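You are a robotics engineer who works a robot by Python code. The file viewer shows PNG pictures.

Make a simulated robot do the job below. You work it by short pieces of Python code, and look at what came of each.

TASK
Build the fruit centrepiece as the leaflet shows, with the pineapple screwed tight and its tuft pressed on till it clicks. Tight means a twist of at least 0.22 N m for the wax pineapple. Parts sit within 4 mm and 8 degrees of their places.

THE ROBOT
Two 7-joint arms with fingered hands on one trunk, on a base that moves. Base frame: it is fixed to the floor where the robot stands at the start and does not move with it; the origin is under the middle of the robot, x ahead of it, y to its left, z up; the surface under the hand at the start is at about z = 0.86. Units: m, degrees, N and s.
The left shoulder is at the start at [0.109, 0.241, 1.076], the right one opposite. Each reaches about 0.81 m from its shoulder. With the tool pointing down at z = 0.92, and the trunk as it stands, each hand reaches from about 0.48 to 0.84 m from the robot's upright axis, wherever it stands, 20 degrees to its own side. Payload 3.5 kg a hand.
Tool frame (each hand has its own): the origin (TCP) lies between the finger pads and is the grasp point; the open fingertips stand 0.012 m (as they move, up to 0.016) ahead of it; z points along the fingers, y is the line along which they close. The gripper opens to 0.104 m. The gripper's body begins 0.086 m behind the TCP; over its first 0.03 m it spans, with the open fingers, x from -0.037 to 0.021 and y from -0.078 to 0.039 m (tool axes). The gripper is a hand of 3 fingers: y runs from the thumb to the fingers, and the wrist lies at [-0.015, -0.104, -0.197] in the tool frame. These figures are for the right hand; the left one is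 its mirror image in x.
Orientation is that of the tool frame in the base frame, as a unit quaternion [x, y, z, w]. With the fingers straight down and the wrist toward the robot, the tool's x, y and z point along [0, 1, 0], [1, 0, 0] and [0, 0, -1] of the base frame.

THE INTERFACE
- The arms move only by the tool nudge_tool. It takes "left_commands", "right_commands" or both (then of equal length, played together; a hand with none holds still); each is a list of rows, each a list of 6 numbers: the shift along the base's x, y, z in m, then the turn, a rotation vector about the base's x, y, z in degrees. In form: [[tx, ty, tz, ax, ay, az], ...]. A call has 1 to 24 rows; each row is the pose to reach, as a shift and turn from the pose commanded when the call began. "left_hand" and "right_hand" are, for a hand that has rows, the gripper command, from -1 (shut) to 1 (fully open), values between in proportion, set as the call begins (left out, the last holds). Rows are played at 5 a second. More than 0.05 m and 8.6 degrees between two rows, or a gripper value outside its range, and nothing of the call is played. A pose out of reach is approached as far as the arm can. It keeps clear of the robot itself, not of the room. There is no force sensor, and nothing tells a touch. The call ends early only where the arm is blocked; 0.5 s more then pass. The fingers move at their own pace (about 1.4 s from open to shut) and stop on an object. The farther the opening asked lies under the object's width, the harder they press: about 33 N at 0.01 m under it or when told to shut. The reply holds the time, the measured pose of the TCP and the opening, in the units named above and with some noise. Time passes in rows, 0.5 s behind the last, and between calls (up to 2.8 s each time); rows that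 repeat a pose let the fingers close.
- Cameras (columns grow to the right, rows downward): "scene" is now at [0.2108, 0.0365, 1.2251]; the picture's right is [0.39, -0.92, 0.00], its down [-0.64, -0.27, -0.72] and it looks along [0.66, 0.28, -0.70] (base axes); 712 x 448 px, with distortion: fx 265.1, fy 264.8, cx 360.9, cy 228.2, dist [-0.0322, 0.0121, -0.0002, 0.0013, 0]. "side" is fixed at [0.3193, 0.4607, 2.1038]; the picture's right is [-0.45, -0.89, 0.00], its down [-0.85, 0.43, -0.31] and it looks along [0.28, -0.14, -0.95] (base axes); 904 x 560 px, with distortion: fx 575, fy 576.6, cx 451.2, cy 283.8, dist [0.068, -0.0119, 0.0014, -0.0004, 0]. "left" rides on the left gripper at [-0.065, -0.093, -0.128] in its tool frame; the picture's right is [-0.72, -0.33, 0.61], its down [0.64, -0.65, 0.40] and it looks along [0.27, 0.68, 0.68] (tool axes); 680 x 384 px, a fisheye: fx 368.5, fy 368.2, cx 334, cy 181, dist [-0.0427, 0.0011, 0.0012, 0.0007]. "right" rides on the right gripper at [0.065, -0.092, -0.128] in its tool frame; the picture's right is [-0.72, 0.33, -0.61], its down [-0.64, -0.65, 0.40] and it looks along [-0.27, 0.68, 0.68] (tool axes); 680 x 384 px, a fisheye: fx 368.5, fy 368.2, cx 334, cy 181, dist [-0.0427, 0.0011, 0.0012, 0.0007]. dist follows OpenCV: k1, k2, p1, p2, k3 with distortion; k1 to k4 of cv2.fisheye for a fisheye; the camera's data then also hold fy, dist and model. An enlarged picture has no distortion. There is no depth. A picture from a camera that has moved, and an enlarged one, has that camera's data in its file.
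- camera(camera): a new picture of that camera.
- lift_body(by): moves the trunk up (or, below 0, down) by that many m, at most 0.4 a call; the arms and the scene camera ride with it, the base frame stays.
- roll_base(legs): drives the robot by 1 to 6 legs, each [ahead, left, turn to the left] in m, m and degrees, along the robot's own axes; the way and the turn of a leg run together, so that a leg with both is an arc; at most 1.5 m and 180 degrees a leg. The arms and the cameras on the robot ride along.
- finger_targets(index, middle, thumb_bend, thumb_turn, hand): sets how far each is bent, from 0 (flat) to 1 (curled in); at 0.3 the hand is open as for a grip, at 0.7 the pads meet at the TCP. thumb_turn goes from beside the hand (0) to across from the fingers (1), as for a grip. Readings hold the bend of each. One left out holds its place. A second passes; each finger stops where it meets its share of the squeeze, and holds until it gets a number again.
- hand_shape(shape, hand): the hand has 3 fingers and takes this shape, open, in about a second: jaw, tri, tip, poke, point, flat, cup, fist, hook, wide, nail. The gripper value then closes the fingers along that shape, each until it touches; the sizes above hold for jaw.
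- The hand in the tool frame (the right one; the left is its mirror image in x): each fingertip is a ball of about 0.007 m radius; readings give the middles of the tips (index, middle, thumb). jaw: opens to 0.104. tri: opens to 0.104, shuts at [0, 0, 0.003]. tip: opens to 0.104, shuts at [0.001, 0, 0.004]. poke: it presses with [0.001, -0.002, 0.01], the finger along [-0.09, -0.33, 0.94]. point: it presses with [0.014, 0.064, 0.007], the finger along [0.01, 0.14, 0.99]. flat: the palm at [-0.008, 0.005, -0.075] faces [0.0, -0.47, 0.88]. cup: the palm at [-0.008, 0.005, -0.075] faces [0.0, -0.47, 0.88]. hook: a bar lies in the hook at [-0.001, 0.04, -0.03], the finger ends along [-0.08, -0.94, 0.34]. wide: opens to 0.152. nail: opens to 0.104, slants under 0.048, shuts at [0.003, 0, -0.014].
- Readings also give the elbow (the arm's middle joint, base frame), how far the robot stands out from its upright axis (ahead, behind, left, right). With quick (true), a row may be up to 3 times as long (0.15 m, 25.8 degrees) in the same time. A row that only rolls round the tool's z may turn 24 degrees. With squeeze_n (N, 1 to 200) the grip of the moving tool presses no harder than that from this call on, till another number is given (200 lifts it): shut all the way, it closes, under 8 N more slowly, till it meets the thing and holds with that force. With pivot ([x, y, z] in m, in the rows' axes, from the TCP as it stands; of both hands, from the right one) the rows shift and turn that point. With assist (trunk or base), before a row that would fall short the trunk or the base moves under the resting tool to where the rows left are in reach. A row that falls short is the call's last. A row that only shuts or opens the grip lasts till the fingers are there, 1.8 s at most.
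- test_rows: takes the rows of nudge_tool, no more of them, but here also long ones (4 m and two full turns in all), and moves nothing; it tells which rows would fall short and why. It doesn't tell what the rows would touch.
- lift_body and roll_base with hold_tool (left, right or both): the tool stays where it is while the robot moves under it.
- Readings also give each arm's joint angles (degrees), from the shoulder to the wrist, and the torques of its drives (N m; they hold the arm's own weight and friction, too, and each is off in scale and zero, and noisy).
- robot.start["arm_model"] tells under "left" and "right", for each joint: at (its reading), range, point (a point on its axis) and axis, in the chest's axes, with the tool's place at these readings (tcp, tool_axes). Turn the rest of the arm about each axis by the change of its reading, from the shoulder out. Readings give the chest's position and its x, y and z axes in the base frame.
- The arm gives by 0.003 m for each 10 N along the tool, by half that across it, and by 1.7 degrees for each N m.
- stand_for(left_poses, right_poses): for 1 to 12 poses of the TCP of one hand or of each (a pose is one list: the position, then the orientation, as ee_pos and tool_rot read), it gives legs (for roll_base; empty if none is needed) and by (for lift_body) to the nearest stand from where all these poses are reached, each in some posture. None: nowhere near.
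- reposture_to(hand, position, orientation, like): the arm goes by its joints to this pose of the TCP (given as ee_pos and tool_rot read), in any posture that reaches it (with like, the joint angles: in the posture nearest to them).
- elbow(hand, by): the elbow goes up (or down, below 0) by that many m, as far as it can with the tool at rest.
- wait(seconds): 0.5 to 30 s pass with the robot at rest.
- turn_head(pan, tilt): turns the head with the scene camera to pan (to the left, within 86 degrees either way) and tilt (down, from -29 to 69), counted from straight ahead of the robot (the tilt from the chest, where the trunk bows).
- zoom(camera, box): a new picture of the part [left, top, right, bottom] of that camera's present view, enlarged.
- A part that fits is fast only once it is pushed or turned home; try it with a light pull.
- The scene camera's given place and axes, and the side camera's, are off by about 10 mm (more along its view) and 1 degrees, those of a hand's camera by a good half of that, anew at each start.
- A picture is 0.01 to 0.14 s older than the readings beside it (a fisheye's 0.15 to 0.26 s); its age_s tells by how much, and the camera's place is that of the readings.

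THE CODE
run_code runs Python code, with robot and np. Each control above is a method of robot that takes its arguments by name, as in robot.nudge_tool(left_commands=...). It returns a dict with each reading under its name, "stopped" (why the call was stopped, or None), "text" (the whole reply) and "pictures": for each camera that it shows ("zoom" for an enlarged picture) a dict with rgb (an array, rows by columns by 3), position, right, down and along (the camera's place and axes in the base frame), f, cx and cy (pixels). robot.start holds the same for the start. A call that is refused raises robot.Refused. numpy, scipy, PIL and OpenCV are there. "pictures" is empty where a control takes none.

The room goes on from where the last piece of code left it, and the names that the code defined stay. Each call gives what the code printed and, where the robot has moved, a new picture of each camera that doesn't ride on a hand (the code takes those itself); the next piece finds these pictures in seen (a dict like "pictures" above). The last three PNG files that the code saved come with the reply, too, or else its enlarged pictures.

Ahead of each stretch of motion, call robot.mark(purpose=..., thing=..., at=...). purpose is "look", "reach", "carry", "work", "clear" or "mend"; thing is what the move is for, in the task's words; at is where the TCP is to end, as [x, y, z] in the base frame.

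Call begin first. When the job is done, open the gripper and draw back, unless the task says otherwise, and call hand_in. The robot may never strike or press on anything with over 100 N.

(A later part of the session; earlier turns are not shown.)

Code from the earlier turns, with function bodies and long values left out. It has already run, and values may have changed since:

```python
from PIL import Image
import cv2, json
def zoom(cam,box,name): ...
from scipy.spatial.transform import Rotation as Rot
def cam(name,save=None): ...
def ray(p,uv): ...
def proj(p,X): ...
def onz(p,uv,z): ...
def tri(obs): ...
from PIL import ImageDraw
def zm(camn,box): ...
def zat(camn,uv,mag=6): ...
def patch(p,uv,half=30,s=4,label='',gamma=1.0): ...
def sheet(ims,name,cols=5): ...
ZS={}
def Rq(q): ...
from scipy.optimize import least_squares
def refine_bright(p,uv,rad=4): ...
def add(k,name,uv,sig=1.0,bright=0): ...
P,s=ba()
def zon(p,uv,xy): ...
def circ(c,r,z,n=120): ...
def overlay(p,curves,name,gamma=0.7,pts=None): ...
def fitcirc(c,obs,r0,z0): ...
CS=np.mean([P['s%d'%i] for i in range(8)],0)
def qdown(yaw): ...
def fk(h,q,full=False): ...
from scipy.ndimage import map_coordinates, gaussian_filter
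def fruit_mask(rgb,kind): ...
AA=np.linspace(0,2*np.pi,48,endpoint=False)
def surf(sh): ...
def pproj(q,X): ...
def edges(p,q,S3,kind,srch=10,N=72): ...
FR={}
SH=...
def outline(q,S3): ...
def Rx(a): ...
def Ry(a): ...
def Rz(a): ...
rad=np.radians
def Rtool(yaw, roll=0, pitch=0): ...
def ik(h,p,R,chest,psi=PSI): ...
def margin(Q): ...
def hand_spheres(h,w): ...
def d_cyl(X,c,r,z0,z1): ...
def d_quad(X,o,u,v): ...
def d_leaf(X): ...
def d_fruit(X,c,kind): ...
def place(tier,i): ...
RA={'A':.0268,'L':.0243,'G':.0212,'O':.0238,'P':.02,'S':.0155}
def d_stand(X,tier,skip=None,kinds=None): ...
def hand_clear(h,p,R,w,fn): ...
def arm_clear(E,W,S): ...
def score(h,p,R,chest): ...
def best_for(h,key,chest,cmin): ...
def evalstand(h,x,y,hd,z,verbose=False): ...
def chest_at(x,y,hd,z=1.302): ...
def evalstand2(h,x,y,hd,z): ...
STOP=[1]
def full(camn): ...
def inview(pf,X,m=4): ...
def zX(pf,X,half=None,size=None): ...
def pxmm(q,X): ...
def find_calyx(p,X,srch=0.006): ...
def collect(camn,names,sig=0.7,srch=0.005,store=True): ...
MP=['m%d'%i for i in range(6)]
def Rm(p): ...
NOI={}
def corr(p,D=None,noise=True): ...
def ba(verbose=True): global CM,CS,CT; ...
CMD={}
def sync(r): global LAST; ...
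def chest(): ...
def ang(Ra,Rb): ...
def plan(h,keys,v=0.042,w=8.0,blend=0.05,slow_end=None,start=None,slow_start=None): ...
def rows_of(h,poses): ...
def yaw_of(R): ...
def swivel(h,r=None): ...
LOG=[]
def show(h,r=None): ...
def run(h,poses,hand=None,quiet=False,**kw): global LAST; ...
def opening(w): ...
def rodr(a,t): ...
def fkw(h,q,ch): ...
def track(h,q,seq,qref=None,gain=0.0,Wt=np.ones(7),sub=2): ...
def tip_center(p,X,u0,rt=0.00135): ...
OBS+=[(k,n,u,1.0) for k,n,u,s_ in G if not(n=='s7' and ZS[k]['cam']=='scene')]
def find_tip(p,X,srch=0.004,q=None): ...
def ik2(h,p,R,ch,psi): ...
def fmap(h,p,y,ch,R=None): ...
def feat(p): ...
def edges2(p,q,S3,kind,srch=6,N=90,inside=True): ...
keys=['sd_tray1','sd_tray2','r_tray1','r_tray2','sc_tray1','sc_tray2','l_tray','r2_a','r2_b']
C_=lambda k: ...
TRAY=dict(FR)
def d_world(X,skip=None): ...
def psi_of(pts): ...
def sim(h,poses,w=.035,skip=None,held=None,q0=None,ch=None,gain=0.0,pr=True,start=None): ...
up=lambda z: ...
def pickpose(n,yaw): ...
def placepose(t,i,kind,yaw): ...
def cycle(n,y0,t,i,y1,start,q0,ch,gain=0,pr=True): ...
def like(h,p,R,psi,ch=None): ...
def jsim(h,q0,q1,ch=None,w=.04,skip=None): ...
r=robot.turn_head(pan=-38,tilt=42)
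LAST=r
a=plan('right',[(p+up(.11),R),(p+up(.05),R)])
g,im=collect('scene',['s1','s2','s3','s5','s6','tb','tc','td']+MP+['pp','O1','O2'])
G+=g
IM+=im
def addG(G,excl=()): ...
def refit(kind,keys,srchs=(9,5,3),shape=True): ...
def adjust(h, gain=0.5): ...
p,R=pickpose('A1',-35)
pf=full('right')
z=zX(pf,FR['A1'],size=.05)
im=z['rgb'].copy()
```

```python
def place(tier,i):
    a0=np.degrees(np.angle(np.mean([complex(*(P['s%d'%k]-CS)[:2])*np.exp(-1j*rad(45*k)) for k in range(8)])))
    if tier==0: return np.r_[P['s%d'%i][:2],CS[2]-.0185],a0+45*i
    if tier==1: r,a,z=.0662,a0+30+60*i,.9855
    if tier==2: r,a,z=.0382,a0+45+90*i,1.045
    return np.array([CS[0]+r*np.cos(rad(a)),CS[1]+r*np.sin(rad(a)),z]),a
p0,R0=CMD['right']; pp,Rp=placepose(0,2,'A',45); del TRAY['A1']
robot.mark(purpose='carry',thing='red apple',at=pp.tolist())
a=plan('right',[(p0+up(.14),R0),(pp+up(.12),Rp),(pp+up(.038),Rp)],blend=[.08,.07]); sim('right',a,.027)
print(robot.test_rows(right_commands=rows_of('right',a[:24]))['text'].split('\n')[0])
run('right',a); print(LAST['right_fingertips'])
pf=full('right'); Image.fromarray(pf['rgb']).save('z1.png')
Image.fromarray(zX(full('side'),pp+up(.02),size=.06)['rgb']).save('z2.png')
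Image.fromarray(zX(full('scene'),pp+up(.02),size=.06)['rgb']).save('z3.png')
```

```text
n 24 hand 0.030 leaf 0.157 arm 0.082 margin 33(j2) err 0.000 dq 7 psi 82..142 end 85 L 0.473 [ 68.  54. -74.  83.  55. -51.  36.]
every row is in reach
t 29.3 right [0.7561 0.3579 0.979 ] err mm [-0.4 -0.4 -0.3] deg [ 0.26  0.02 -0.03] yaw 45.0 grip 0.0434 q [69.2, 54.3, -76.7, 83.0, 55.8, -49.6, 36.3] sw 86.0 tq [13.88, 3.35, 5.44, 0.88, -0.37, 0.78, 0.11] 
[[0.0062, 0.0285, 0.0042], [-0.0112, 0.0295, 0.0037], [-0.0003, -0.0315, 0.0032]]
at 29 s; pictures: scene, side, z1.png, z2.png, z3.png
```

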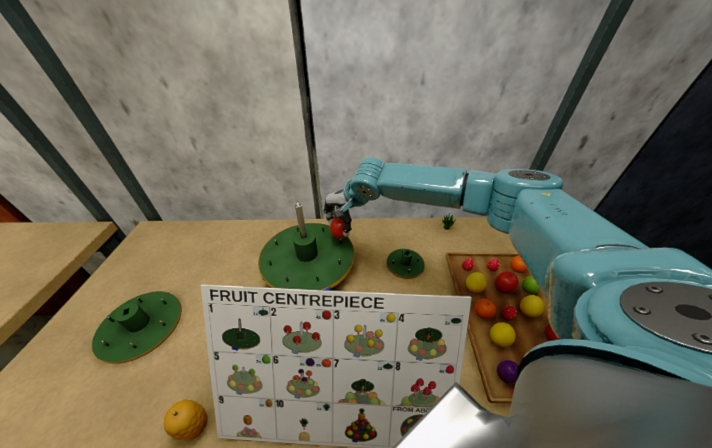

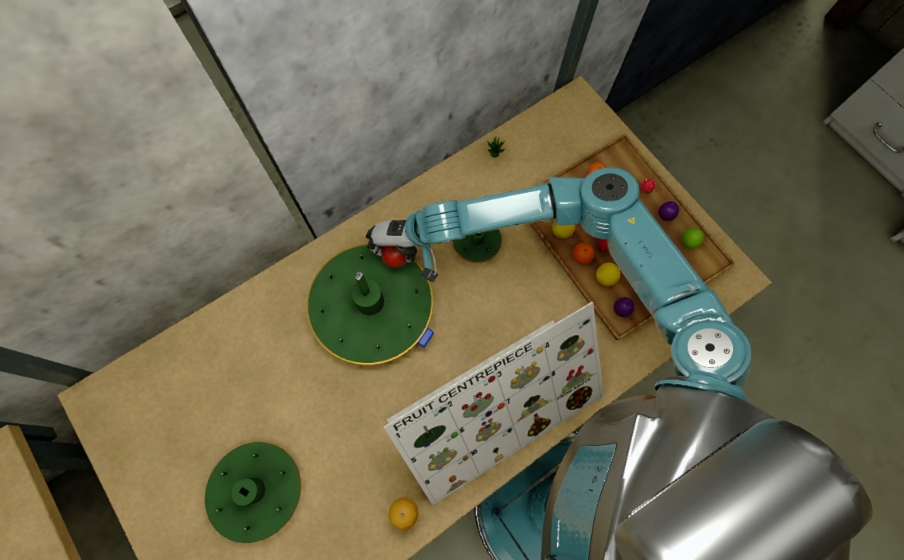

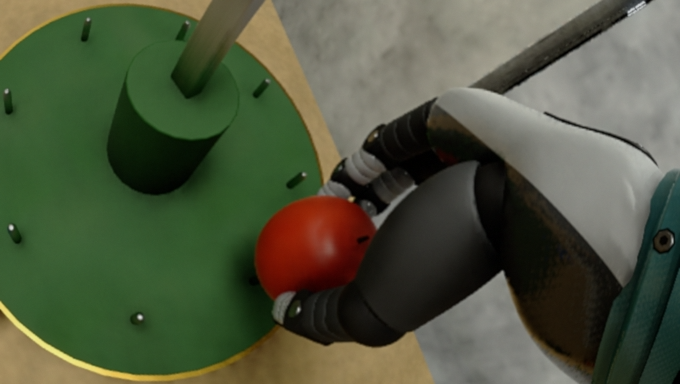

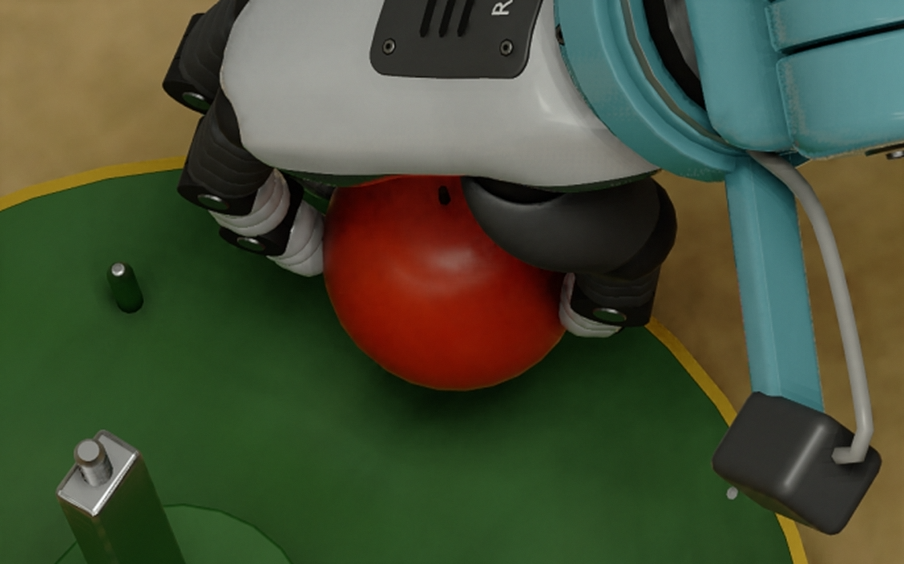

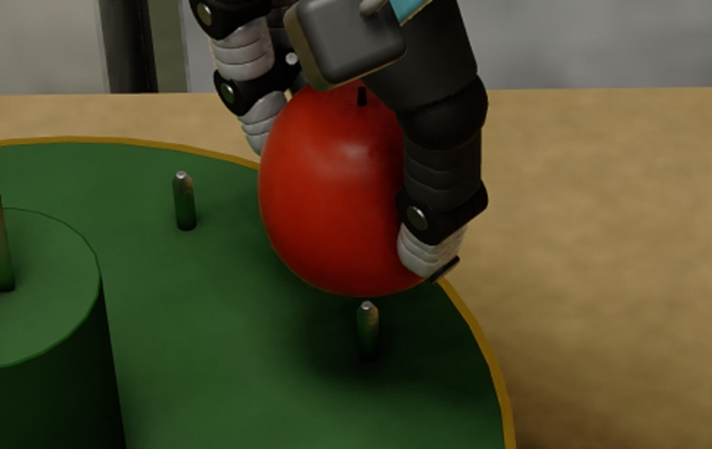

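```python
G=[];IM=[]
for c,nm in [('right',['s0','s1','s3','s4','s5','s6','s7']),('scene',['s1','s2','s3','s5','s6']),('side',['s0','s1','s3','s4','s5','s6','s7'])]:
    g,im=collect(c,nm); G+=g; IM+=im
sheet(IM,'z1.png',10)
addG(G); ba()
def tiltR(t): return Rot.from_rotvec([t[0],t[1],0]).as_matrix()
TOPF={'A':.028,'O':.0235,'P':.0255}
def find_top(p,q,X,kind,srch=.004):
    uv=proj(q,X); k=pxmm(q,X); R=int(srch*1000*k+3*k); x,y=int(round(uv[0])),int(round(uv[1])); H,W=p['rgb'].shape[:2]
    if not(R<x<W-R and R<y<H-R): return None
    w=gaussian_filter(p['rgb'][y-R:y+R+1,x-R:x+R+1].astype(float),(.6,.6,0))
    if kind=='O': g=(w[...,1]>w[...,0]*1.05)&(w[...,1]>w[...,2]*1.3)
    else:
        c=w[...,0 if kind=='A' else 2]; g=c<0.5*np.percentile(c,60)
    n,lab,stt,cen=cv2.connectedComponentsWithStats(g.astype(np.uint8)); best=None
    for i in range(1,n):
        a=stt[i,4]/k/k; touch=stt[i,0]==0 or stt[i,1]==0 or stt[i,0]+stt[i,2]==2*R+1 or stt[i,1]+stt[i,3]==2*R+1
        if 1.5<a<40 and not touch:
            d=np.linalg.norm(cen[i]-R)
            if best is None or d<best[0]: best=(d,cen[i]+[x-R,y-R])
    return None if best is None else best[1]
def fit_fruit(kind,c0,pics,name='z2.png',tsig=4.,csig=.004,t0=(0,0),srchs=(3.,1.5,1.)):
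    x=np.r_[c0,t0].astype(float); S0_=surf(SH[kind]); qs=[corr(p) for p in pics]
    for sm in srchs:
        data=[];tops=[]
        for p,q in zip(pics,qs):
            km=pxmm(q,x[:3]); E,Nn=edges2(p,q,S0_@tiltR(x[3:]).T+x[:3],kind,max(3,int(sm*km))); data.append((E,Nn,km))
            tops.append(find_top(p,q,x[:3]+tiltR(x[3:])@up(TOPF[kind]),kind) if kind in TOPF else None)
        def f(x):
            Rt=tiltR(x[3:]); S3=S0_@Rt.T+x[:3]; r=[]
            for q,(E,Nn,km),tp in zip(qs,data,tops):
                if len(E): r.append(((E*Nn).sum(1)-(pproj(q,S3)@Nn.T).max(0))/km/.3)
                if tp is not None: r+=[(pproj(q,(x[:3]+Rt@up(TOPF[kind]))[None])[0]-tp)/km/.3]*6
            return np.r_[np.concatenate(r),(x[3:]-t0)/rad(tsig),(x[:3]-c0)/csig]
        s=least_squares(f,x,x_scale=[.001]*3+[.03]*2,loss='cauchy',f_scale=1); x=s.x
    ims=[]
    for p,q,(E,Nn,km),tp in zip(pics,qs,data,tops):
        im=(255*(p['rgb']/255.)**.75).astype(np.uint8); S3=S0_@tiltR(x[3:]).T+x[:3]
        cv2.polylines(im,[np.round(outline(q,S3)*16).astype(np.int32)],False,(0,255,255),1,cv2.LINE_AA,4)
        for e in E: cv2.circle(im,tuple(np.round(e*16).astype(int)),24,(255,255,255),-1,cv2.LINE_AA,4)
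        if tp is not None:
            cv2.circle(im,tuple(np.round(tp*16).astype(int)),32,(255,255,255),-1,cv2.LINE_AA,4); cv2.circle(im,tuple(np.round(proj(q,x[:3]+tiltR(x[3:])@up(TOPF[kind]))*16).astype(int)),80,(0,255,255),1,cv2.LINE_AA,4)
        ims.append(patch(dict(rgb=im),proj(q,x[:3]),200,1,p['cam']) if False else crop(im,proj(q,x[:3]),km*42,p['cam']))
    if name: sheet(ims,name,len(ims))
    return x,[len(d[0]) for d in data],[t is not None for t in tops],np.median(np.abs(s.fun))*.3
def crop(im,uv,half,label='',S=420):
    s=S/2/half; M=np.array([[s,0,S/2-s*uv[0]],[0,s,S/2-s*uv[1]]]); I=Image.fromarray(cv2.warpAffine(im,M,(S,S),flags=cv2.INTER_LINEAR)); ImageDraw.Draw(I).text((5,5),label,fill='white'); return I
def pics_at(X,cams=('right','scene','side'),size=.045):
    out=[]
    for c in cams:
        z=zX(full(c),X,size=size if c!='side' else max(size,.06))
        if z is not None: out.append(z)
    return out
def tool(h='right'): return np.array(LAST[h+'_ee_pos']),Rq(LAST[h+'_tool_rot'])
pt,Rt=tool(); c0=pt+Rt@[-.0015,-.001,.0015]; pcs=pics_at(c0)
x,ne,tp,med=fit_fruit('A',c0,pcs); print('centre',x[:3],'in tool',Rt.T@(x[:3]-pt),'tilt',np.degrees(x[3:]),ne,tp,med)
bot=x[:3]+tiltR(x[3:])@up(-.027); print('bottom - pin tip',(bot-P['s2'])*1000)
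```

```text
scene [ -2.3 -10.6 -13.8] [-0.03  0.05 -0.81] +- [0.8 1.1 1. ]
side [ 1.  -0.4  2. ] [ 0.09  0.71 -0.37] +- [2.  2.3 1.4]
left [ 0.3 -2.4 14.5] [-0.01 -0.5  -0.18] +- [1.1 1.  1. ]
right [ 3.7 -1.2  0.8] [-0.17  0.34 -0.57] +- [1.  0.9 1. ]
('right', 8) [ 0.8  0.2 -0.2] [0.02 0.04 0.02]
('scene', 0) [ 0.2  0.1 -0.4] [-0.04 -0.01  0.02]
('scene', 1) [ 0.3 -0.  -0.3] [-0.   -0.01  0.01]
('scene', 3) [-1.4 -0.3  0.8] [ 0.02 -0.02  0.03]
('scene', 5) [ 0.4  0.1 -0.1] [ 0.01  0.02 -0.03]
('scene', 8) [ 0.3 -0.  -0.1] [ 0.01  0.02 -0.03]
rms 0.44603323273131196 [('l_tray', 'P1', np.float64(1.2)), ('scene_3_57', 'pp', np.float64(1.1)), ('sd_leaf', 'lfL', np.float64(1.1)), ('left_1_40', 's5', np.float64(1.0))]
CS [0.7036 0.4448 0.9297] +- [0.0009 0.0008 0.0012] CT [0.7459 0.1606 0.8817] CM [0.4636 0.8082 0.8881] {'A1': [0.7797, -0.2514, 0.923], 'A2': [0.687, -0.1078, 0.9227], 'A3': [0.5526, -0.1906, 0.923], 'A4': [0.4625, -0.1252, 0.9228], 'pp': [0.2919, 0.5575, 0.9462]}
centre [0.7557 0.3565 0.9755] in tool [-0.0007 -0.0013  0.0035] tilt [1.9265 4.4122] [10, 42, 41] [True, True, True] 0.1968549586624635
bottom - pin tip [-2.5235  0.2279 18.89  ]
at 29 s; pictures: z1.png, z2.png
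```

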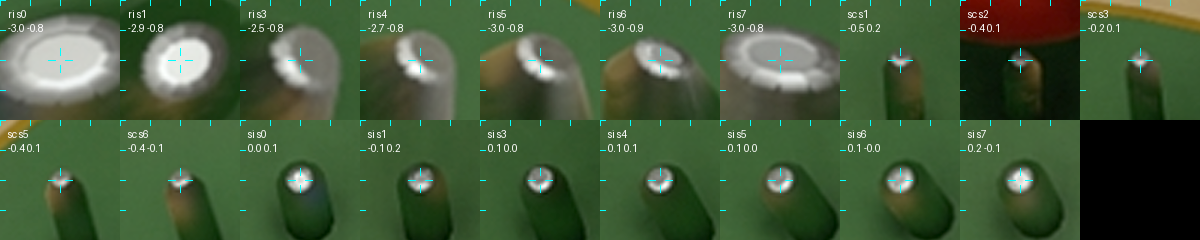

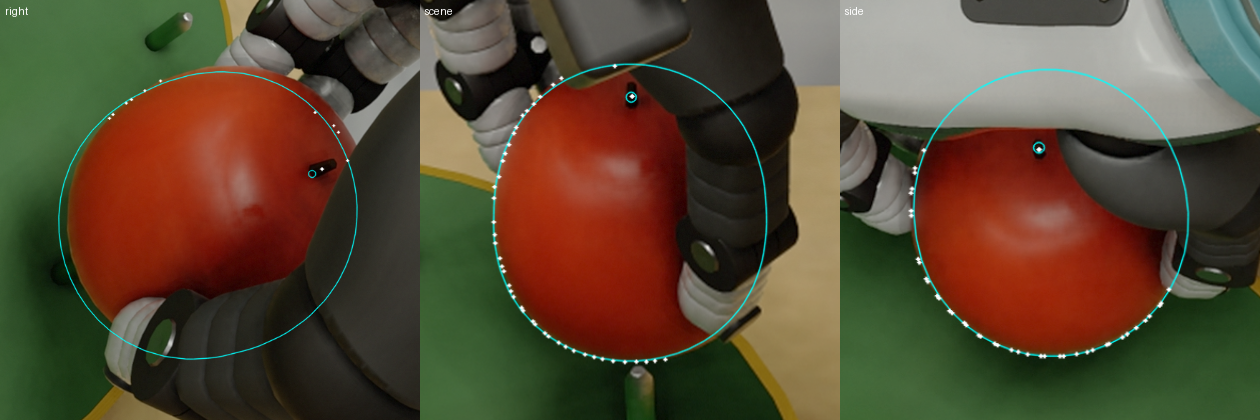

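```python
pa=full('right'); za=zX(pa,P['s1'],size=.015); ua=find_tip(za,P['s1']); print(pa['age_s'],pa['position'],pa['along'],ray(za,ua))
r=robot.wait(seconds=0.5); LAST=r; STOP[0]+=1; show('right'); print(r['right_fingertips'])
pb=full('right'); zb=zX(pb,P['s1'],size=.015); ub=find_tip(zb,P['s1']); print(pb['age_s'],pb['position'],pb['along'],ray(zb,ub))
def camdir(p,u): return Rm(p).T@ray(p,u)
print(camdir(za,ua),camdir(zb,ub))
print(np.abs(pa['rgb'].astype(int)-pb['rgb']).mean())
pt,Rt=tool(); print('cam in tool',Rt.T@(pb['position']-pt),Rt.T@Rm(pb))
for s_,h,c,r_ in LOG: print(s_,(np.array(r_['right_ee_pos'])-c[0])*1000)
```

```text
0.246 [0.6441 0.3376 1.1068] [ 0.6721  0.2964 -0.6785] [ 0.1618  0.0538 -0.9853]
t 29.8 right [0.7559 0.3579 0.9792] err mm [-0.6 -0.4 -0.1] deg [ 0.26  0.02 -0.03] yaw 45.0 grip 0.0434 q [69.2, 54.3, -76.6, 83.1, 55.8, -49.6, 36.3] sw 86.0 tq [14.09, 3.04, 5.86, 0.62, -0.28, 0.79, 0.08] 
[[0.0062, 0.0285, 0.0042], [-0.0112, 0.0295, 0.0037], [-0.0003, -0.0315, 0.0032]]
0.223 [0.644  0.3376 1.107 ] [ 0.672   0.2965 -0.6785] [ 0.1657  0.0553 -0.9846]
[-0.4978  0.3505  0.7933] [-0.4949  0.3489  0.7959]
1.7639118668300653
cam in tool [ 0.0652 -0.0931 -0.1279] [[-0.7185 -0.642  -0.2676]
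 [ 0.3285 -0.6524  0.683 ]
 [-0.613   0.4028  0.6797]]
2 [-1.5  0.4 -1. ]
5 [-0.9403 -0.2188 -0.4   ]
6 [ 0.0849  0.3637 -0.8   ]
7 [ 0.0849  0.4637 -0.8   ]
8 [-0.3562 -0.4178 -0.3337]
at 30 s; pictures: scene, side, 210_zoom.png, 213_zoom.png
```

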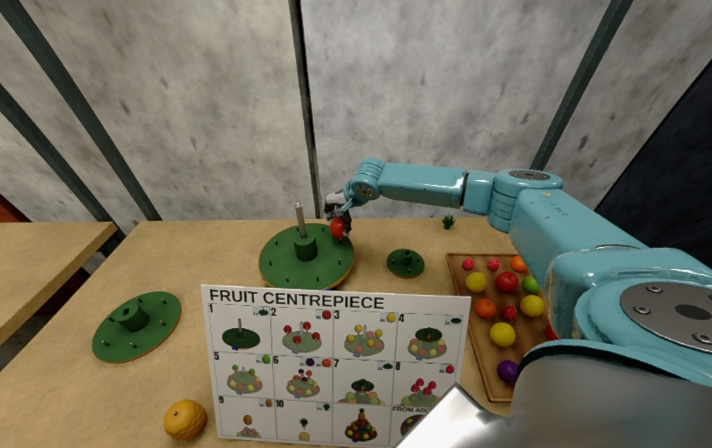

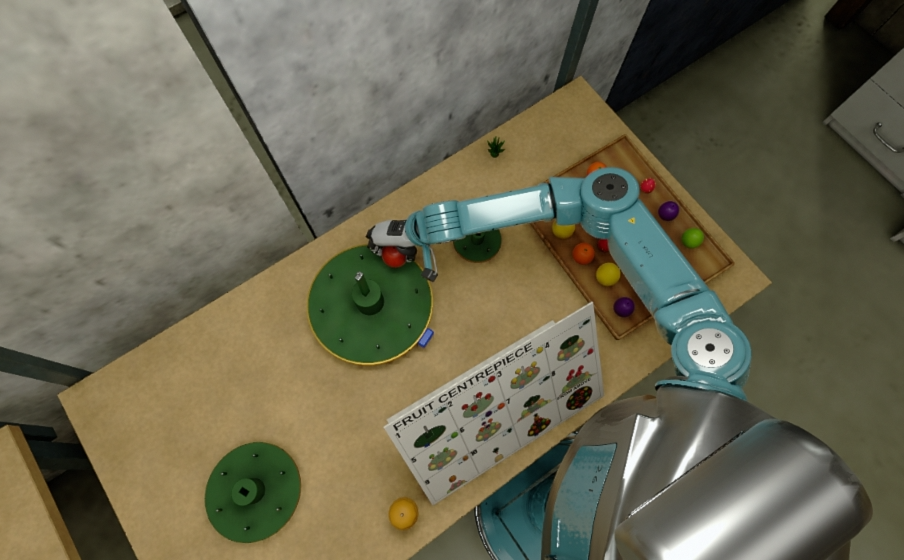

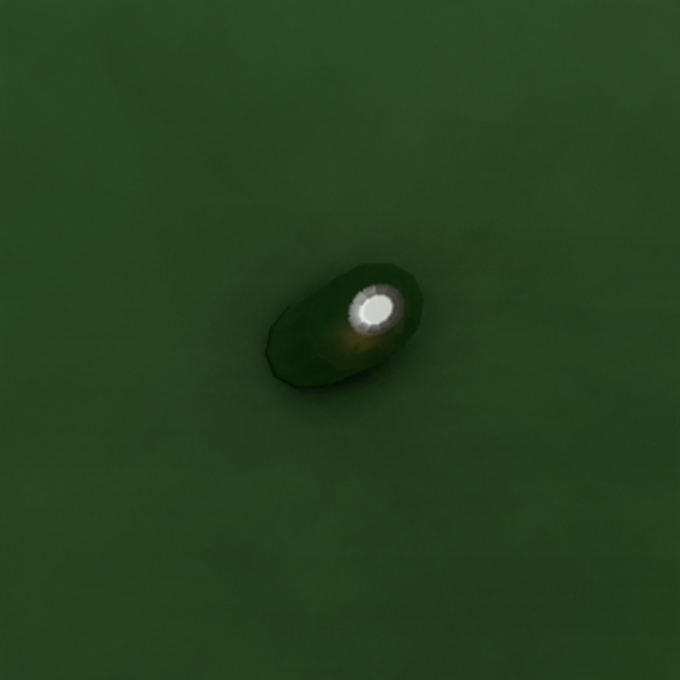

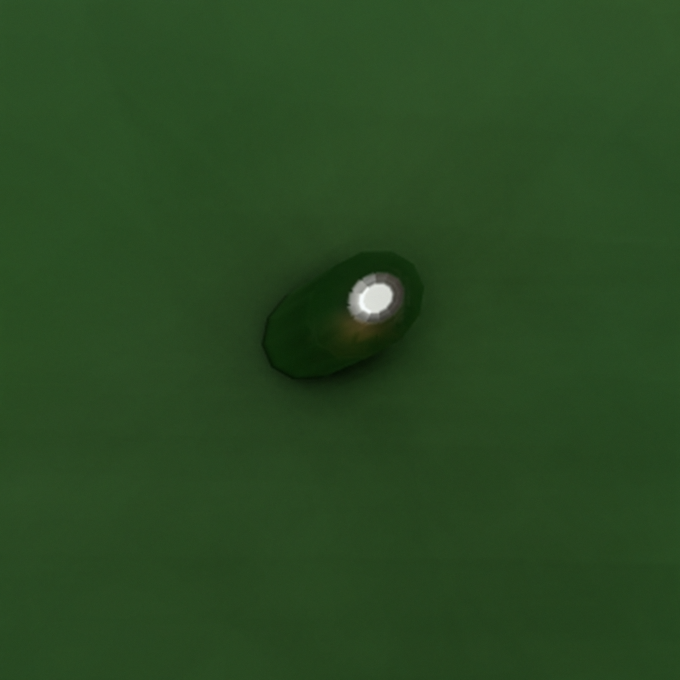

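```python
OBS=[o for o in OBS if not(ZS[o[0]]['cam']=='right' and ZS[o[0]].get('stop',0) in (2,5,8))]
for k in [('right',2),('right',5),('right',8)]: NOI.pop(k,None)
G=[];IM=[]
for c,nm in [('right',['s0','s1','s3','s4','s5','s6','s7']),('scene',['s1','s2','s3','s5','s6'])]:
    g,im=collect(c,nm); G+=g; IM+=im
sheet(IM,'z1.png',10)
addG(G); ba()
pt,Rt=tool(); c0=pt+Rt@[-.0015,-.001,.0015]; pcs=pics_at(c0)
x,ne,tp,med=fit_fruit('A',c0,pcs); print('centre',x[:3],'in tool',Rt.T@(x[:3]-pt),'tilt',np.degrees(x[3:]),ne,tp,med)
bot=x[:3]+tiltR(x[3:])@up(-.027); print('bottom - pin tip',(bot-P['s2'])*1000)
```

```text
scene [ -1.8 -10.3 -13.9] [ 0.02  0.07 -0.76] +- [0.8 1.1 1. ]
side [ 2.8 -0.2  2.2] [ 0.12  0.64 -0.31] +- [2.  2.3 1.5]
left [ 0.9 -2.8 14.2] [ 0.04 -0.54 -0.13] +- [1.2 1.1 1. ]
right [3.3 0.  1. ] [-0.12  0.42 -0.5 ] +- [1.1 1.2 1.2]
('scene', 0) [ 0.   0.1 -0.2] [-0.05 -0.02  0.03]
('scene', 1) [ 0.2  0.1 -0.3] [-0.01 -0.02  0.02]
('scene', 3) [-1.4 -0.2  0.6] [ 0.03 -0.01  0.01]
('scene', 5) [0.4 0.1 0. ] [ 0.01  0.01 -0.01]
('scene', 8) [ 0.3 -0.  -0. ] [ 0.01  0.02 -0.03]
('scene', 9) [ 0.2 -0.1 -0.1] [ 0.    0.02 -0.03]
rms 0.44188989890423575 [('l_tray', 'P1', np.float64(1.2)), ('scene_3_57', 'pp', np.float64(1.1)), ('left_1_40', 's5', np.float64(1.1)), ('sd_rf', 'rightt', np.float64(1.0))]
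CS [0.7039 0.4442 0.9302] +- [0.0011 0.001  0.0012] CT [0.7461 0.1601 0.8818] CM [0.4643 0.8077 0.8888] {'A1': [0.7795, -0.2517, 0.9227], 'A2': [0.6871, -0.1081, 0.9225], 'A3': [0.5525, -0.1908, 0.9227], 'A4': [0.4625, -0.1254, 0.9225], 'pp': [0.2924, 0.5572, 0.9466]}
centre [0.7555 0.3558 0.9769] in tool [-0.0012 -0.0018  0.0023] tilt [2.0031 3.7256] [44, 40, 42] [True, True, True] 0.16900315899041948
bottom - pin tip [-2.6846  0.1128 19.8028]
at 30 s; pictures: z1.png, z2.png
```

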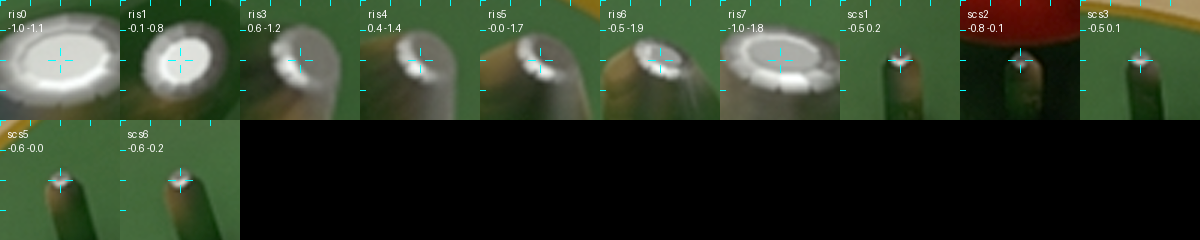

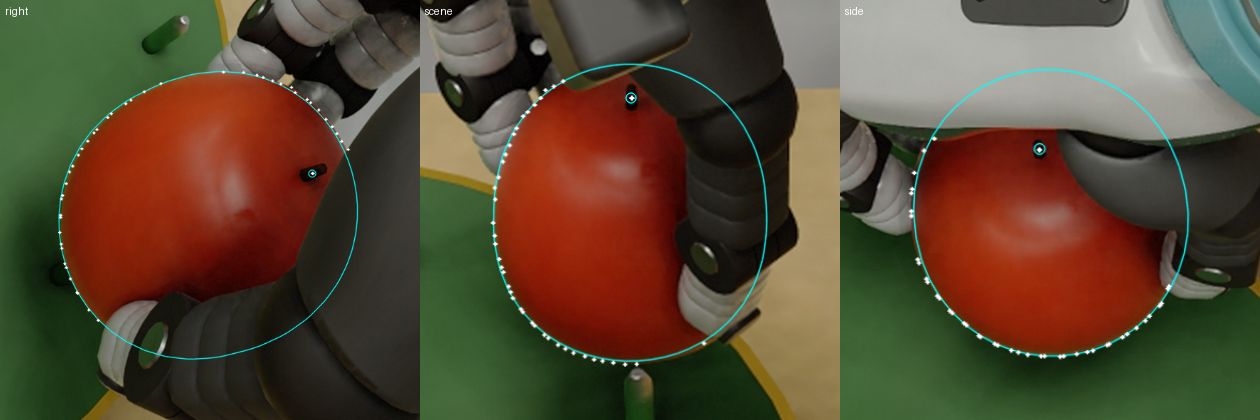

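```python
from scipy.interpolate import CubicSpline
KN=rad(np.arange(-90,91,18.)); PH=rad(np.linspace(-90,90,46))
def h_super(sh,phi):
    a,c,n,k=sh; t=np.sin(np.linspace(-np.pi/2,np.pi/2,400)); r=a*np.clip(1-np.abs(t)**n,0,1)**(1/n)*(1+k*t)
    return (np.outer(np.cos(phi),r)+np.outer(np.sin(phi),c*t)).max(1)
SH['O']=np.array([.0238,.0225,2.3,-.05])
for n in('O1','O2'): FR[n][2]=.8865
SUP={k:h_super(SH[k],KN) for k in SH}; SUP0={k:v.copy() for k,v in SUP.items()}
def surfK(kind):
    cs_=CubicSpline(KN,SUP[kind]); h=cs_(PH); d=cs_(PH,1); r=np.maximum(h*np.cos(PH)-d*np.sin(PH),0); z=h*np.sin(PH)+d*np.cos(PH)
    return np.stack([np.outer(r,np.cos(AA)),np.outer(r,np.sin(AA)),np.outer(z,np.ones_like(AA))],-1).reshape(-1,3)
def edges3(p,q,S3,kind,srch,N=90):
    E,Nn=edges2(p,q,S3,kind,srch,N)
    if not len(E): return E,Nn
    if 'G' not in p: p['G']=gaussian_filter(p['rgb'].astype(np.float32),(0.7,0.7,0))
    ts=np.arange(-4,4.01,.5); pts=E[:,None]+ts[None,:,None]*Nn[:,None]
    v=np.stack([map_coordinates(p['G'][...,c],[pts[...,1],pts[...,0]],order=1) for c in range(3)],-1)
    d=v[:,0]-v[:,-1]; g=np.einsum('ntc,nc->nt',v[:,:-2]-v[:,2:],d); g=np.clip(g-0.5*g.max(1,keepdims=True),0,None)+1e-9
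    t=(g*ts[1:-1]).sum(1)/g.sum(1)
    return E+t[:,None]*Nn,Nn
def planes(q,E,Nn):
    l=np.c_[Nn,-((E-[q['cx'],q['cy']])/q['f']*Nn).sum(1)]; n=l@np.stack([q['right'],q['down'],q['along']],0); n/=np.linalg.norm(n,axis=1)[:,None]
    return n,n@q['position']
keys=['sd_tray1','sd_tray2','r_tray1','r_tray2','sc_tray1','sc_tray2','l_tray','r_A1']
STALE={'r_A1'}
def refit(kind,keys,names=None,srchs=(3,1.5,1)):
    nm=names or [k for k in FR if k[0]==kind]; K=len(KN)
    for sm in srchs:
        data=[]; S3=surfK(kind)
        for j,n in enumerate(nm):
            for k in keys:
                q=corr(ZS[k])
                if (FR[n]-q['position'])@q['along']<.05: continue
                km=pxmm(q,FR[n]); E,Nn=edges3(ZS[k],q,S3+FR[n],kind,max(3,int(sm*km*(1.5 if k in STALE else 1))))
                if len(E)>15:
                    tp=find_top(ZS[k],q,FR[n]+up(TOPF[kind]),kind) if kind in TOPF else None
                    data.append((j,q,km,tp,k in STALE)+planes(q,E,Nn))
        nd=len(data)
        def f(x):
            cs_=CubicSpline(KN,x[:K]); r=[]; o=K+2+2*len(nm)
            for i,(j,q,km,tp,stale,n,d) in enumerate(data):
                sh=x[o+2*i:o+2*i+2]; c=np.r_[x[K+2+2*j:K+4+2*j],x[K]]+sh[0]*q['right']+sh[1]*q['down']
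                r.append((d-n@c-cs_(np.arcsin(n[:,2])))/.0003); r+=[sh/(.003 if stale else .0003)]*4
                if tp is not None: r+=[(pproj(q,(c+up(x[K+1]))[None])[0]-tp)/km/.3]*6
            dv=x[:K]-SUP0[kind]; r+=[dv/.002,np.diff(dv,2)/.0005,[(x[K+1]-TOPF.get(kind,0))/.003]]
            return np.concatenate(r)
        s=least_squares(f,np.r_[SUP[kind],np.mean([FR[n][2] for n in nm]),TOPF.get(kind,0),np.ravel([FR[n][:2] for n in nm]),np.zeros(2*nd)],x_scale=.001,loss='cauchy',f_scale=1,max_nfev=25)
        SUP[kind]=s.x[:K]
        if kind in TOPF: TOPF[kind]=s.x[K+1]
        for j,n in enumerate(nm):
            FR[n]=np.r_[s.x[K+2+2*j:K+4+2*j],s.x[K]]
            if n in TRAY: TRAY[n]=FR[n]
    S3=surfK(kind); i=np.argmax(S3[:,0])
    print(kind,(SUP[kind]*1000).round(1),'med %.2f rmax %.4f at z %.4f top %.4f'%(np.median(np.abs(s.fun))*.3,S3[i,0],S3[i,2]+s.x[K],s.x[K]+SUP[kind][-1]),TOPF.get(kind),{n:FR[n].round(4).tolist() for n in nm})
for kind in 'ALGOPS': refit(kind,keys if kind=='A' else keys[:-1])
import matplotlib; matplotlib.use('Agg')
```

```text
A [27.2 28.6 29.8 30.4 29.2 27.8 27.7 28.7 29.1 28.2 27. ] med 0.13 rmax 0.0278 at z 0.8879 top 0.9192 0.027809184427838175 {'A1': [0.7795, -0.2516, 0.8922], 'A2': [0.6873, -0.1083, 0.8922], 'A3': [0.5528, -0.191, 0.8922], 'A4': [0.4624, -0.1253, 0.8922]}
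L [31.  30.7 29.7 28.2 26.6 25.2 24.9 26.1 28.5 30.7 31.7] med 0.08 rmax 0.0252 at z 0.8883 top 0.9244 None {'L1': [0.6767, -0.0252, 0.8928], 'L2': [0.619, -0.1512, 0.8928], 'L3': [0.5339, -0.0568, 0.8928], 'L4': [0.473, -0.2, 0.8928]}
G [23.3 24.3 25.1 25.5 24.2 22.2 21.2 21.8 23.1 24.1 24.4] med 0.11 rmax 0.0222 at z 0.8832 top 0.9142 None {'G1': [0.6912, -0.1768, 0.8898], 'G2': [0.5248, -0.2749, 0.8898]}
O [23.  23.8 24.8 25.1 24.8 23.9 23.7 24.1 24.2 23.5 22.9] med 0.09 rmax 0.0239 at z 0.8824 top 0.9086 0.021611669408621872 {'O1': [0.765, -0.1692, 0.8858], 'O2': [0.6021, -0.0353, 0.8858]}
P [25.8 26.2 26.3 25.7 22.9 21.8 22.1 23.5 24.8 25.9 26.2] med 0.09 rmax 0.0218 at z 0.8853 top 0.9112 0.027132710406251325 {'P1': [0.6059, -0.2646, 0.885], 'P2': [0.4547, -0.0507, 0.885]}
S [18.3 19.5 20.5 20.6 18.8 16.1 13.9 14.3 16.5 20.8 24. ] med 0.16 rmax 0.0161 at z 0.8763 top 0.9098 None {'S1': [0.7574, -0.0946, 0.8858], 'S2': [0.7493, -0.0198, 0.8858], 'S3': [0.6841, -0.2607, 0.8858], 'S4': [0.6011, -0.0941, 0.8858]}
Traceback (most recent call last):
  File "code46", line 57, in <module>
    import matplotlib; matplotlib.use('Agg')
    ^^^^^^^^^^^^^^^^^
ModuleNotFoundError: No module named 'matplotlib'
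at 30 s; pictures: none, as the robot has not moved
```

```python
SUP['S'][-2:]=[.0182,.0185]
def fit_fruit(kind,c0,pics,name='z2.png',tsig=3.,csig=.004,t0=(0,0),srchs=(3.,1.5,1.),extra=None):
    x=np.r_[c0,t0].astype(float); S0_=surfK(kind); qs=[corr(p) for p in pics]; cs_=CubicSpline(KN,SUP[kind])
    for sm in srchs:
        data=[];tops=[]
        for p,q in zip(pics,qs):
            km=pxmm(q,x[:3]); E,Nn=edges3(p,q,S0_@tiltR(x[3:]).T+x[:3],kind,max(3,int(sm*km))); data.append((E,km)+(planes(q,E,Nn) if len(E) else (None,None)))
            tops.append(find_top(p,q,x[:3]+tiltR(x[3:])@up(TOPF[kind]),kind) if kind in TOPF else None)
        def f(x):
            ax=tiltR(x[3:])[:,2]; r=[]
            for i,(q,(E,km,n,d),tp) in enumerate(zip(qs,data,tops)):
                sh=x[5+2*i:7+2*i]; c=x[:3]+sh[0]*q['right']+sh[1]*q['down']; r+=[sh/.0003]*3
                if len(E): r.append((d-n@c-cs_(np.arcsin(n@ax)))/.0003)
                if tp is not None: r+=[(pproj(q,(c+ax*TOPF[kind])[None])[0]-tp)/km/.3]*6
            return np.r_[np.concatenate(r),(x[3:5]-t0)/rad(tsig),(x[:3]-c0)/csig]
        s=least_squares(lambda y:f(y),np.r_[x,np.zeros(2*len(pics))],x_scale=[.001]*3+[.03]*2+[.001]*2*len(pics),loss='cauchy',f_scale=1); x=s.x[:5]
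    ims=[]
    for p,q,(E,km,n,d),tp in zip(pics,qs,data,tops):
        im=(255*(p['rgb']/255.)**.75).astype(np.uint8); S3=S0_@tiltR(x[3:]).T+x[:3]
        cv2.polylines(im,[np.round(outline(q,S3)*16).astype(np.int32)],False,(0,255,255),1,cv2.LINE_AA,4)
        for e in E: cv2.circle(im,tuple(np.round(e*16).astype(int)),24,(255,255,255),-1,cv2.LINE_AA,4)
        if tp is not None:
            cv2.circle(im,tuple(np.round(tp*16).astype(int)),32,(255,255,255),-1,cv2.LINE_AA,4); cv2.circle(im,tuple(np.round(proj(q,x[:3]+tiltR(x[3:])@up(TOPF[kind]))*16).astype(int)),80,(0,255,255),1,cv2.LINE_AA,4)
        ims.append(crop(im,proj(q,x[:3]),km*(RA[kind]*1000+16),p['cam']))
    if name: sheet(ims,name,len(ims))
    return x,[len(d[0]) for d in data],[t is not None for t in tops],round(np.median(np.abs(s.fun))*.3,2)
x,ne,tp,med=fit_fruit('A',c0,pcs); print('centre',x[:3],'in tool',Rt.T@(x[:3]-pt),'tilt',np.degrees(x[3:]),ne,tp,med)
bot=x[:3]+tiltR(x[3:])@up(-.027); print('bottom - pin tip',(bot-P['s2'])*1000)
```

```text
centre [0.7563 0.3556 0.9769] in tool [-0.0019 -0.0014  0.0022] tilt [1.4749 2.1776] [47, 34, 43] [True, True, True] 0.06
bottom - pin tip [-1.1664 -0.389  19.8215]
at 30 s; pictures: z2.png
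```

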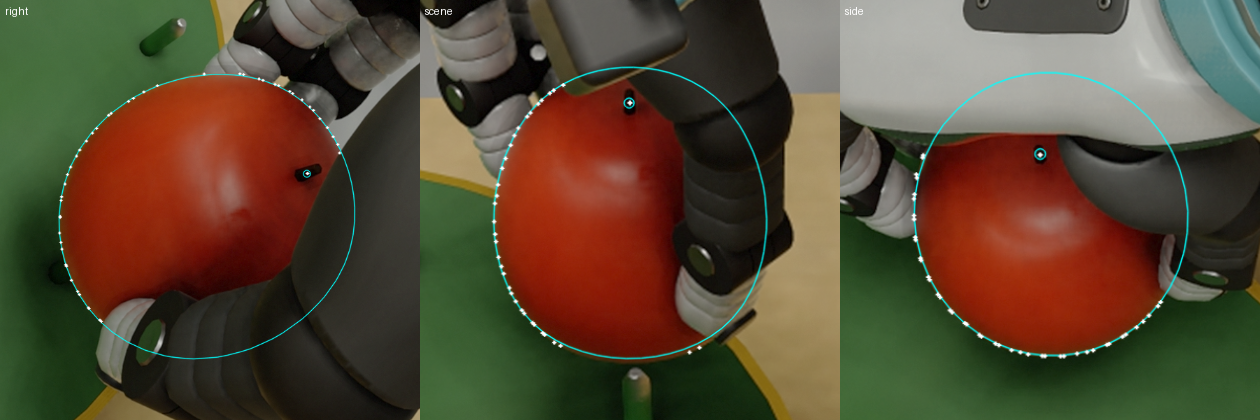

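```python
BOT={k:None for k in RA}
def aligned(x,kind,target_xy,zc,gt=0.7,h='right',below=None):
    # commanded pose that puts the held thing (centre x[:3], tilt x[3:]) upright over target_xy with its centre at zc
    below=below or (FR[[n for n in FR if n[0]==kind][0]][2]-.865)
    p0,R0=CMD[h]; Rc=tiltR(-gt*np.array(x[3:])); ax=Rc@tiltR(x[3:])[:,2]
    c=np.r_[np.array(target_xy)[:2]+ax[:2]*below*0.8,zc]
    return c+Rc@(p0-x[:3]),Rc@R0
def force(h,r1,r0):
    ch=chest(); J=fkw(h,r1[h+'_joint angles'],ch)[3]; dt=np.array(r1[h+'_joint torques'])-r0[h+'_joint torques']
    w=1/np.array([.35,.35,.3,.25,.06,.06,.06]); F=np.linalg.lstsq(np.r_[J.T*w[:,None],np.diag([.05,.05,.02,2,2,2])],np.r_[dt*w,np.zeros(6)],rcond=None)[0]
    return F
PLATE=CS[2]-.0185
seat,Rs=aligned(x,'A',P['s2'],PLATE+FR['A1'][2]-.865); print(seat,CMD['right'][0])
r0=LAST
robot.mark(purpose='work',thing='red apple',at=seat.tolist())
a=[(seat+up(z),Rs) for z in [.030,.023,.018,.014,.010,.008,.008]]
run('right',a); print(force('right',LAST,r0),LAST['right_fingertips'])
a=[(seat+up(z),Rs) for z in [.005,.002,0,0]]
run('right',a); print(force('right',LAST,r0),LAST['right_fingertips'])
pt,Rt=tool(); c0=pt+Rt@[-.0019,-.0014,.0022]; pcs=pics_at(c0)
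x2,ne,tp,med=fit_fruit('A',c0,pcs); print('centre',x2[:3],'in tool',Rt.T@(x2[:3]-pt),'tilt',np.degrees(x2[3:]),ne,tp,med,'vs pin',(x2[:3]-P['s2'])*1000, 'gap',x2[2]-PLATE-(FR['A1'][2]-.865))
```

```text
[0.7568 0.3593 0.9412] [0.7565 0.3583 0.9793]
t 31.4 right [0.7581 0.3589 0.95  ] err mm [ 1.3 -0.4  0.8] deg [-0.2   0.05 -0.03] yaw 45.0 grip 0.0435 q [66.6, 52.2, -77.5, 80.7, 51.0, -47.5, 38.4] sw 86.0 tq [13.79, 2.56, 5.67, 0.5, -0.41, 0.75, 0.12] 
[ 0.4226  1.5511 -1.3236 -0.2122 -0.1632 -0.2036] [[0.0062, 0.0285, 0.0042], [-0.0112, 0.0295, 0.0037], [-0.0003, -0.0315, 0.0032]]
t 32.6 right [0.7557 0.359  0.9426] err mm [-1.1 -0.3  1.4] deg [-0.2   0.05 -0.03] yaw 45.0 grip 0.0437 q [65.7, 51.7, -77.6, 79.8, 50.3, -46.5, 38.6] sw 87.0 tq [13.58, 2.86, 5.34, 0.32, -0.33, 0.83, 0.09] 
[ 1.0839  0.9534 -2.1031  0.0199 -0.0045 -0.0043] [[0.0054, 0.0289, 0.0043], [-0.0112, 0.0295, 0.0037], [0.0008, -0.032, 0.0036]]
centre [0.7562 0.3568 0.9409] in tool [-0.0019 -0.0013  0.0018] tilt [0.1938 1.1201] [31, 30, 42] [True, True, False] 0.08 vs pin [-0.2358  0.1028 10.7033] gap 0.0019493020567921127
at 33 s; pictures: scene, side, z2.png
```

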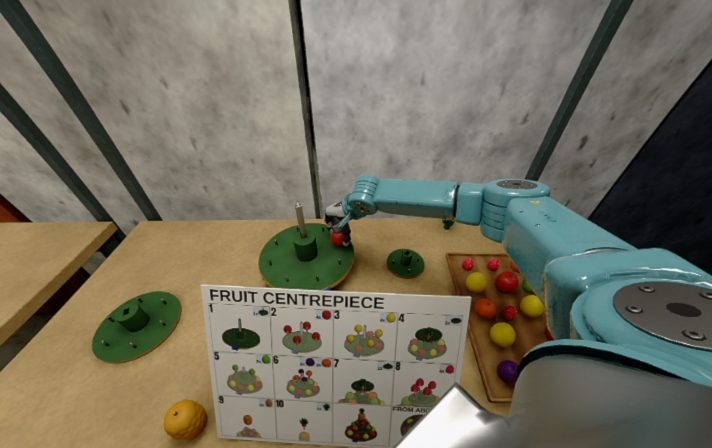

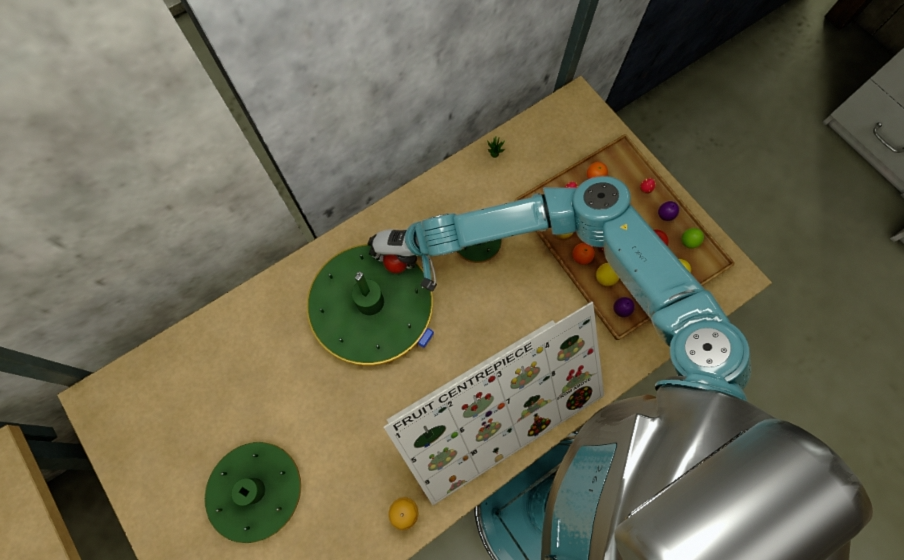

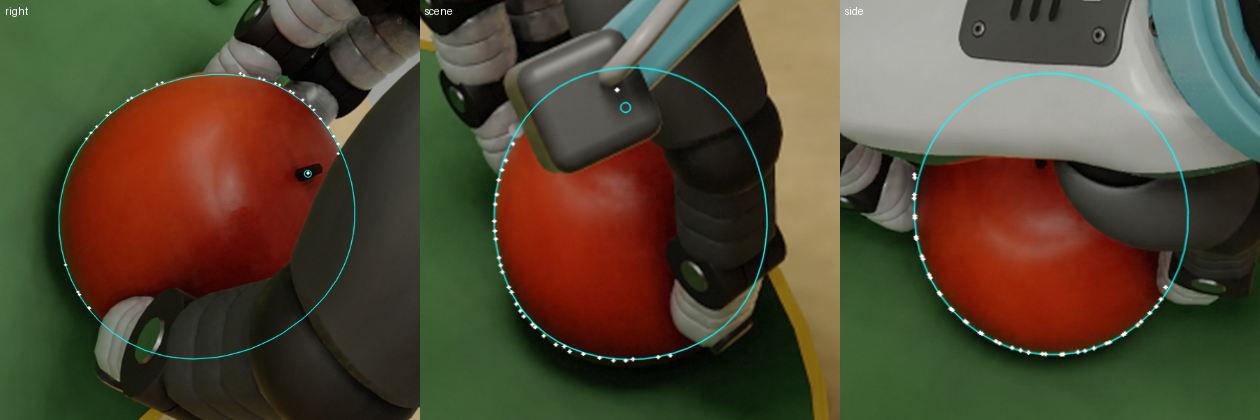

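```python
def measure(kind,off=(-.0019,-.0014,.0022),name='z2.png',**kw):
    pt,Rt=tool(); c0=pt+Rt@np.array(off); pcs=pics_at(c0)
    x,ne,tp,med=fit_fruit(kind,c0,pcs,name,**kw); print('centre',x[:3],'in tool',(Rt.T@(x[:3]-pt)*1000).round(1),'tilt',np.degrees(x[3:]).round(1),ne,tp,med); return x
a=[(seat+up(z),Rs) for z in [-.002,-.004,-.005,-.005]]
run('right',a); print(force('right',LAST,r0),LAST['right_fingertips'])
x2=measure('A'); print('vs pin',(x2[:3]-P['s2'])*1000, 'gap',x2[2]-PLATE-(FR['A1'][2]-.865))
g,im=collect('side',['s0','s1','s3','s4','s5','s6','s7']); sheet(im,'z1.png',7)
```

```text
t 33.5 right [0.7563 0.3592 0.9376] err mm [-0.5 -0.1  1.4] deg [ 0.01 -0.04  0.08] yaw 45.1 grip 0.0437 q [65.5, 51.3, -77.6, 79.3, 50.2, -46.2, 38.5] sw 86.0 tq [12.38, 2.23, 4.08, 0.39, -0.24, 0.52, 0.06] 
[ 0.227   1.7107 -4.5079 -0.2284 -0.1467 -0.1443] [[0.0054, 0.0289, 0.0043], [-0.0112, 0.0295, 0.0037], [0.0008, -0.032, 0.0036]]
centre [0.756  0.3572 0.9383] in tool [-1.3 -1.6 -0.7] tilt [-0.3 -1. ] [29, 34, 41] [True, False, True] 0.12
vs pin [-0.39    0.4964  8.1692] gap -0.0005847795805944411
at 34 s; pictures: scene, side, z2.png, z1.png
```

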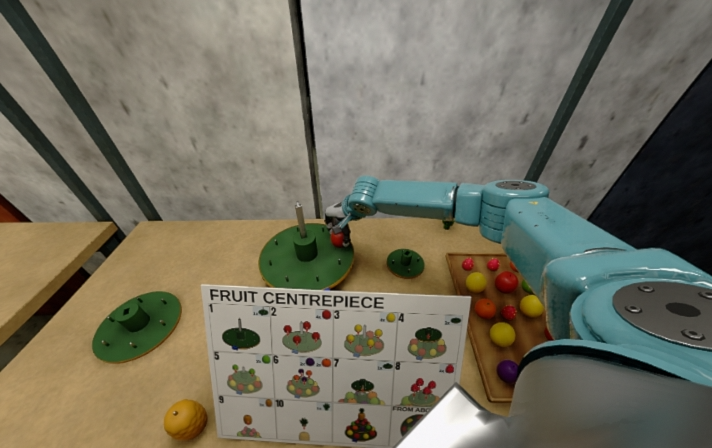

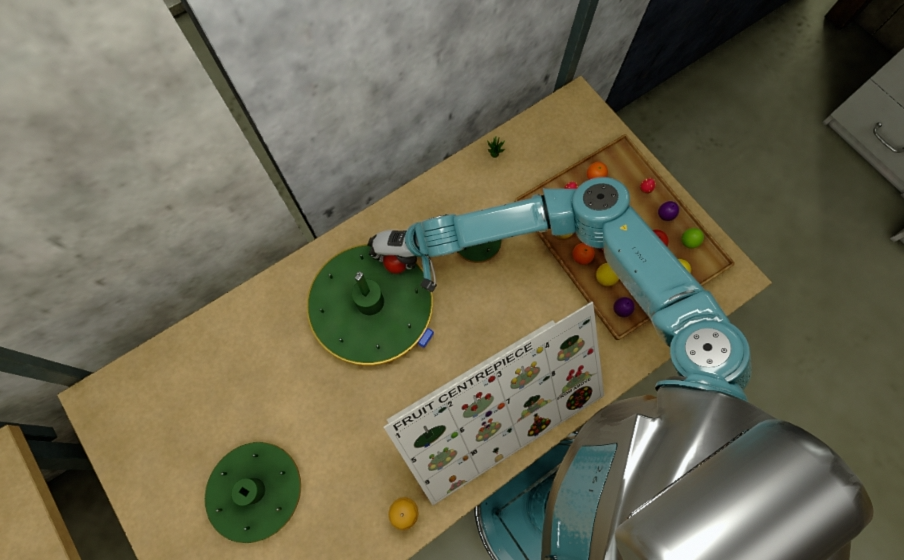

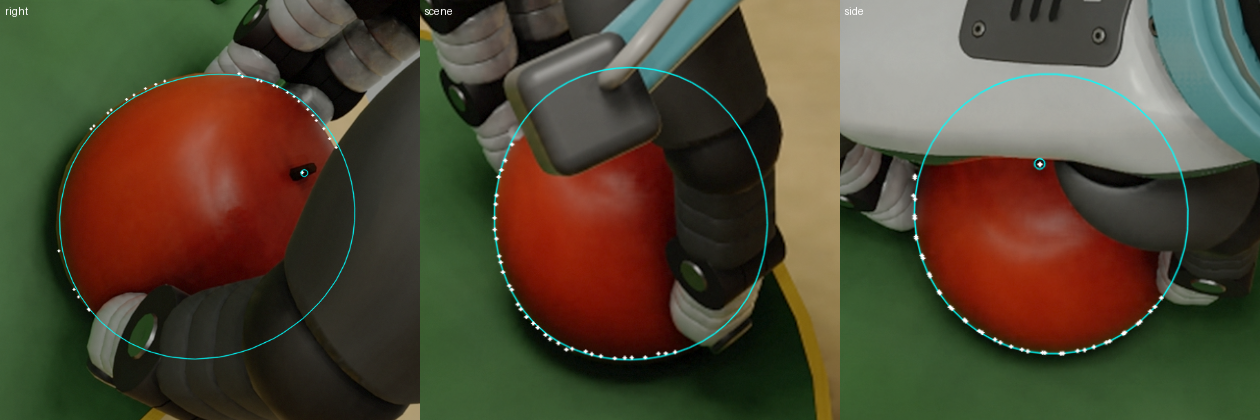

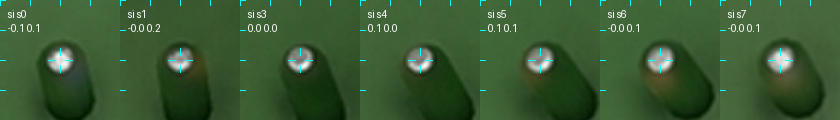

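```python
a=[(seat+up(z),Rs) for z in [-.007,-.009,-.009]]
run('right',a); print(force('right',LAST,r0),LAST['right_fingertips'])
x2=measure('A',off=(-.0013,-.0016,-.003),name='z1.png'); print('vs pin',(x2[:3]-P['s2'])*1000, 'gap',x2[2]-PLATE-(FR['A1'][2]-.865))
```

```text
t 34.2 right [0.7566 0.3596 0.9373] err mm [-0.2  0.3  5.1] deg [ 0.18 -0.23 -0.02] yaw 45.0 grip 0.0434 q [65.3, 51.3, -77.5, 79.1, 50.0, -45.8, 38.6] sw 87.0 tq [8.76, 1.95, 2.13, 0.08, -0.08, 0.09, 0.07] 
[ -0.6069   1.3525 -10.6742  -0.0356  -0.4438  -0.2572] [[0.0063, 0.0274, 0.0036], [-0.01, 0.0271, 0.0037], [0.0002, -0.033, 0.0035]]
centre [0.7562 0.3572 0.938 ] in tool [-1.5 -2.  -0.7] tilt [ 0.3 -0.2] [31, 34, 41] [True, False, True] 0.08
vs pin [-0.1777  0.5271  7.8985] gap -0.0008554626381579444
at 34 s; pictures: scene, side, z1.png
```

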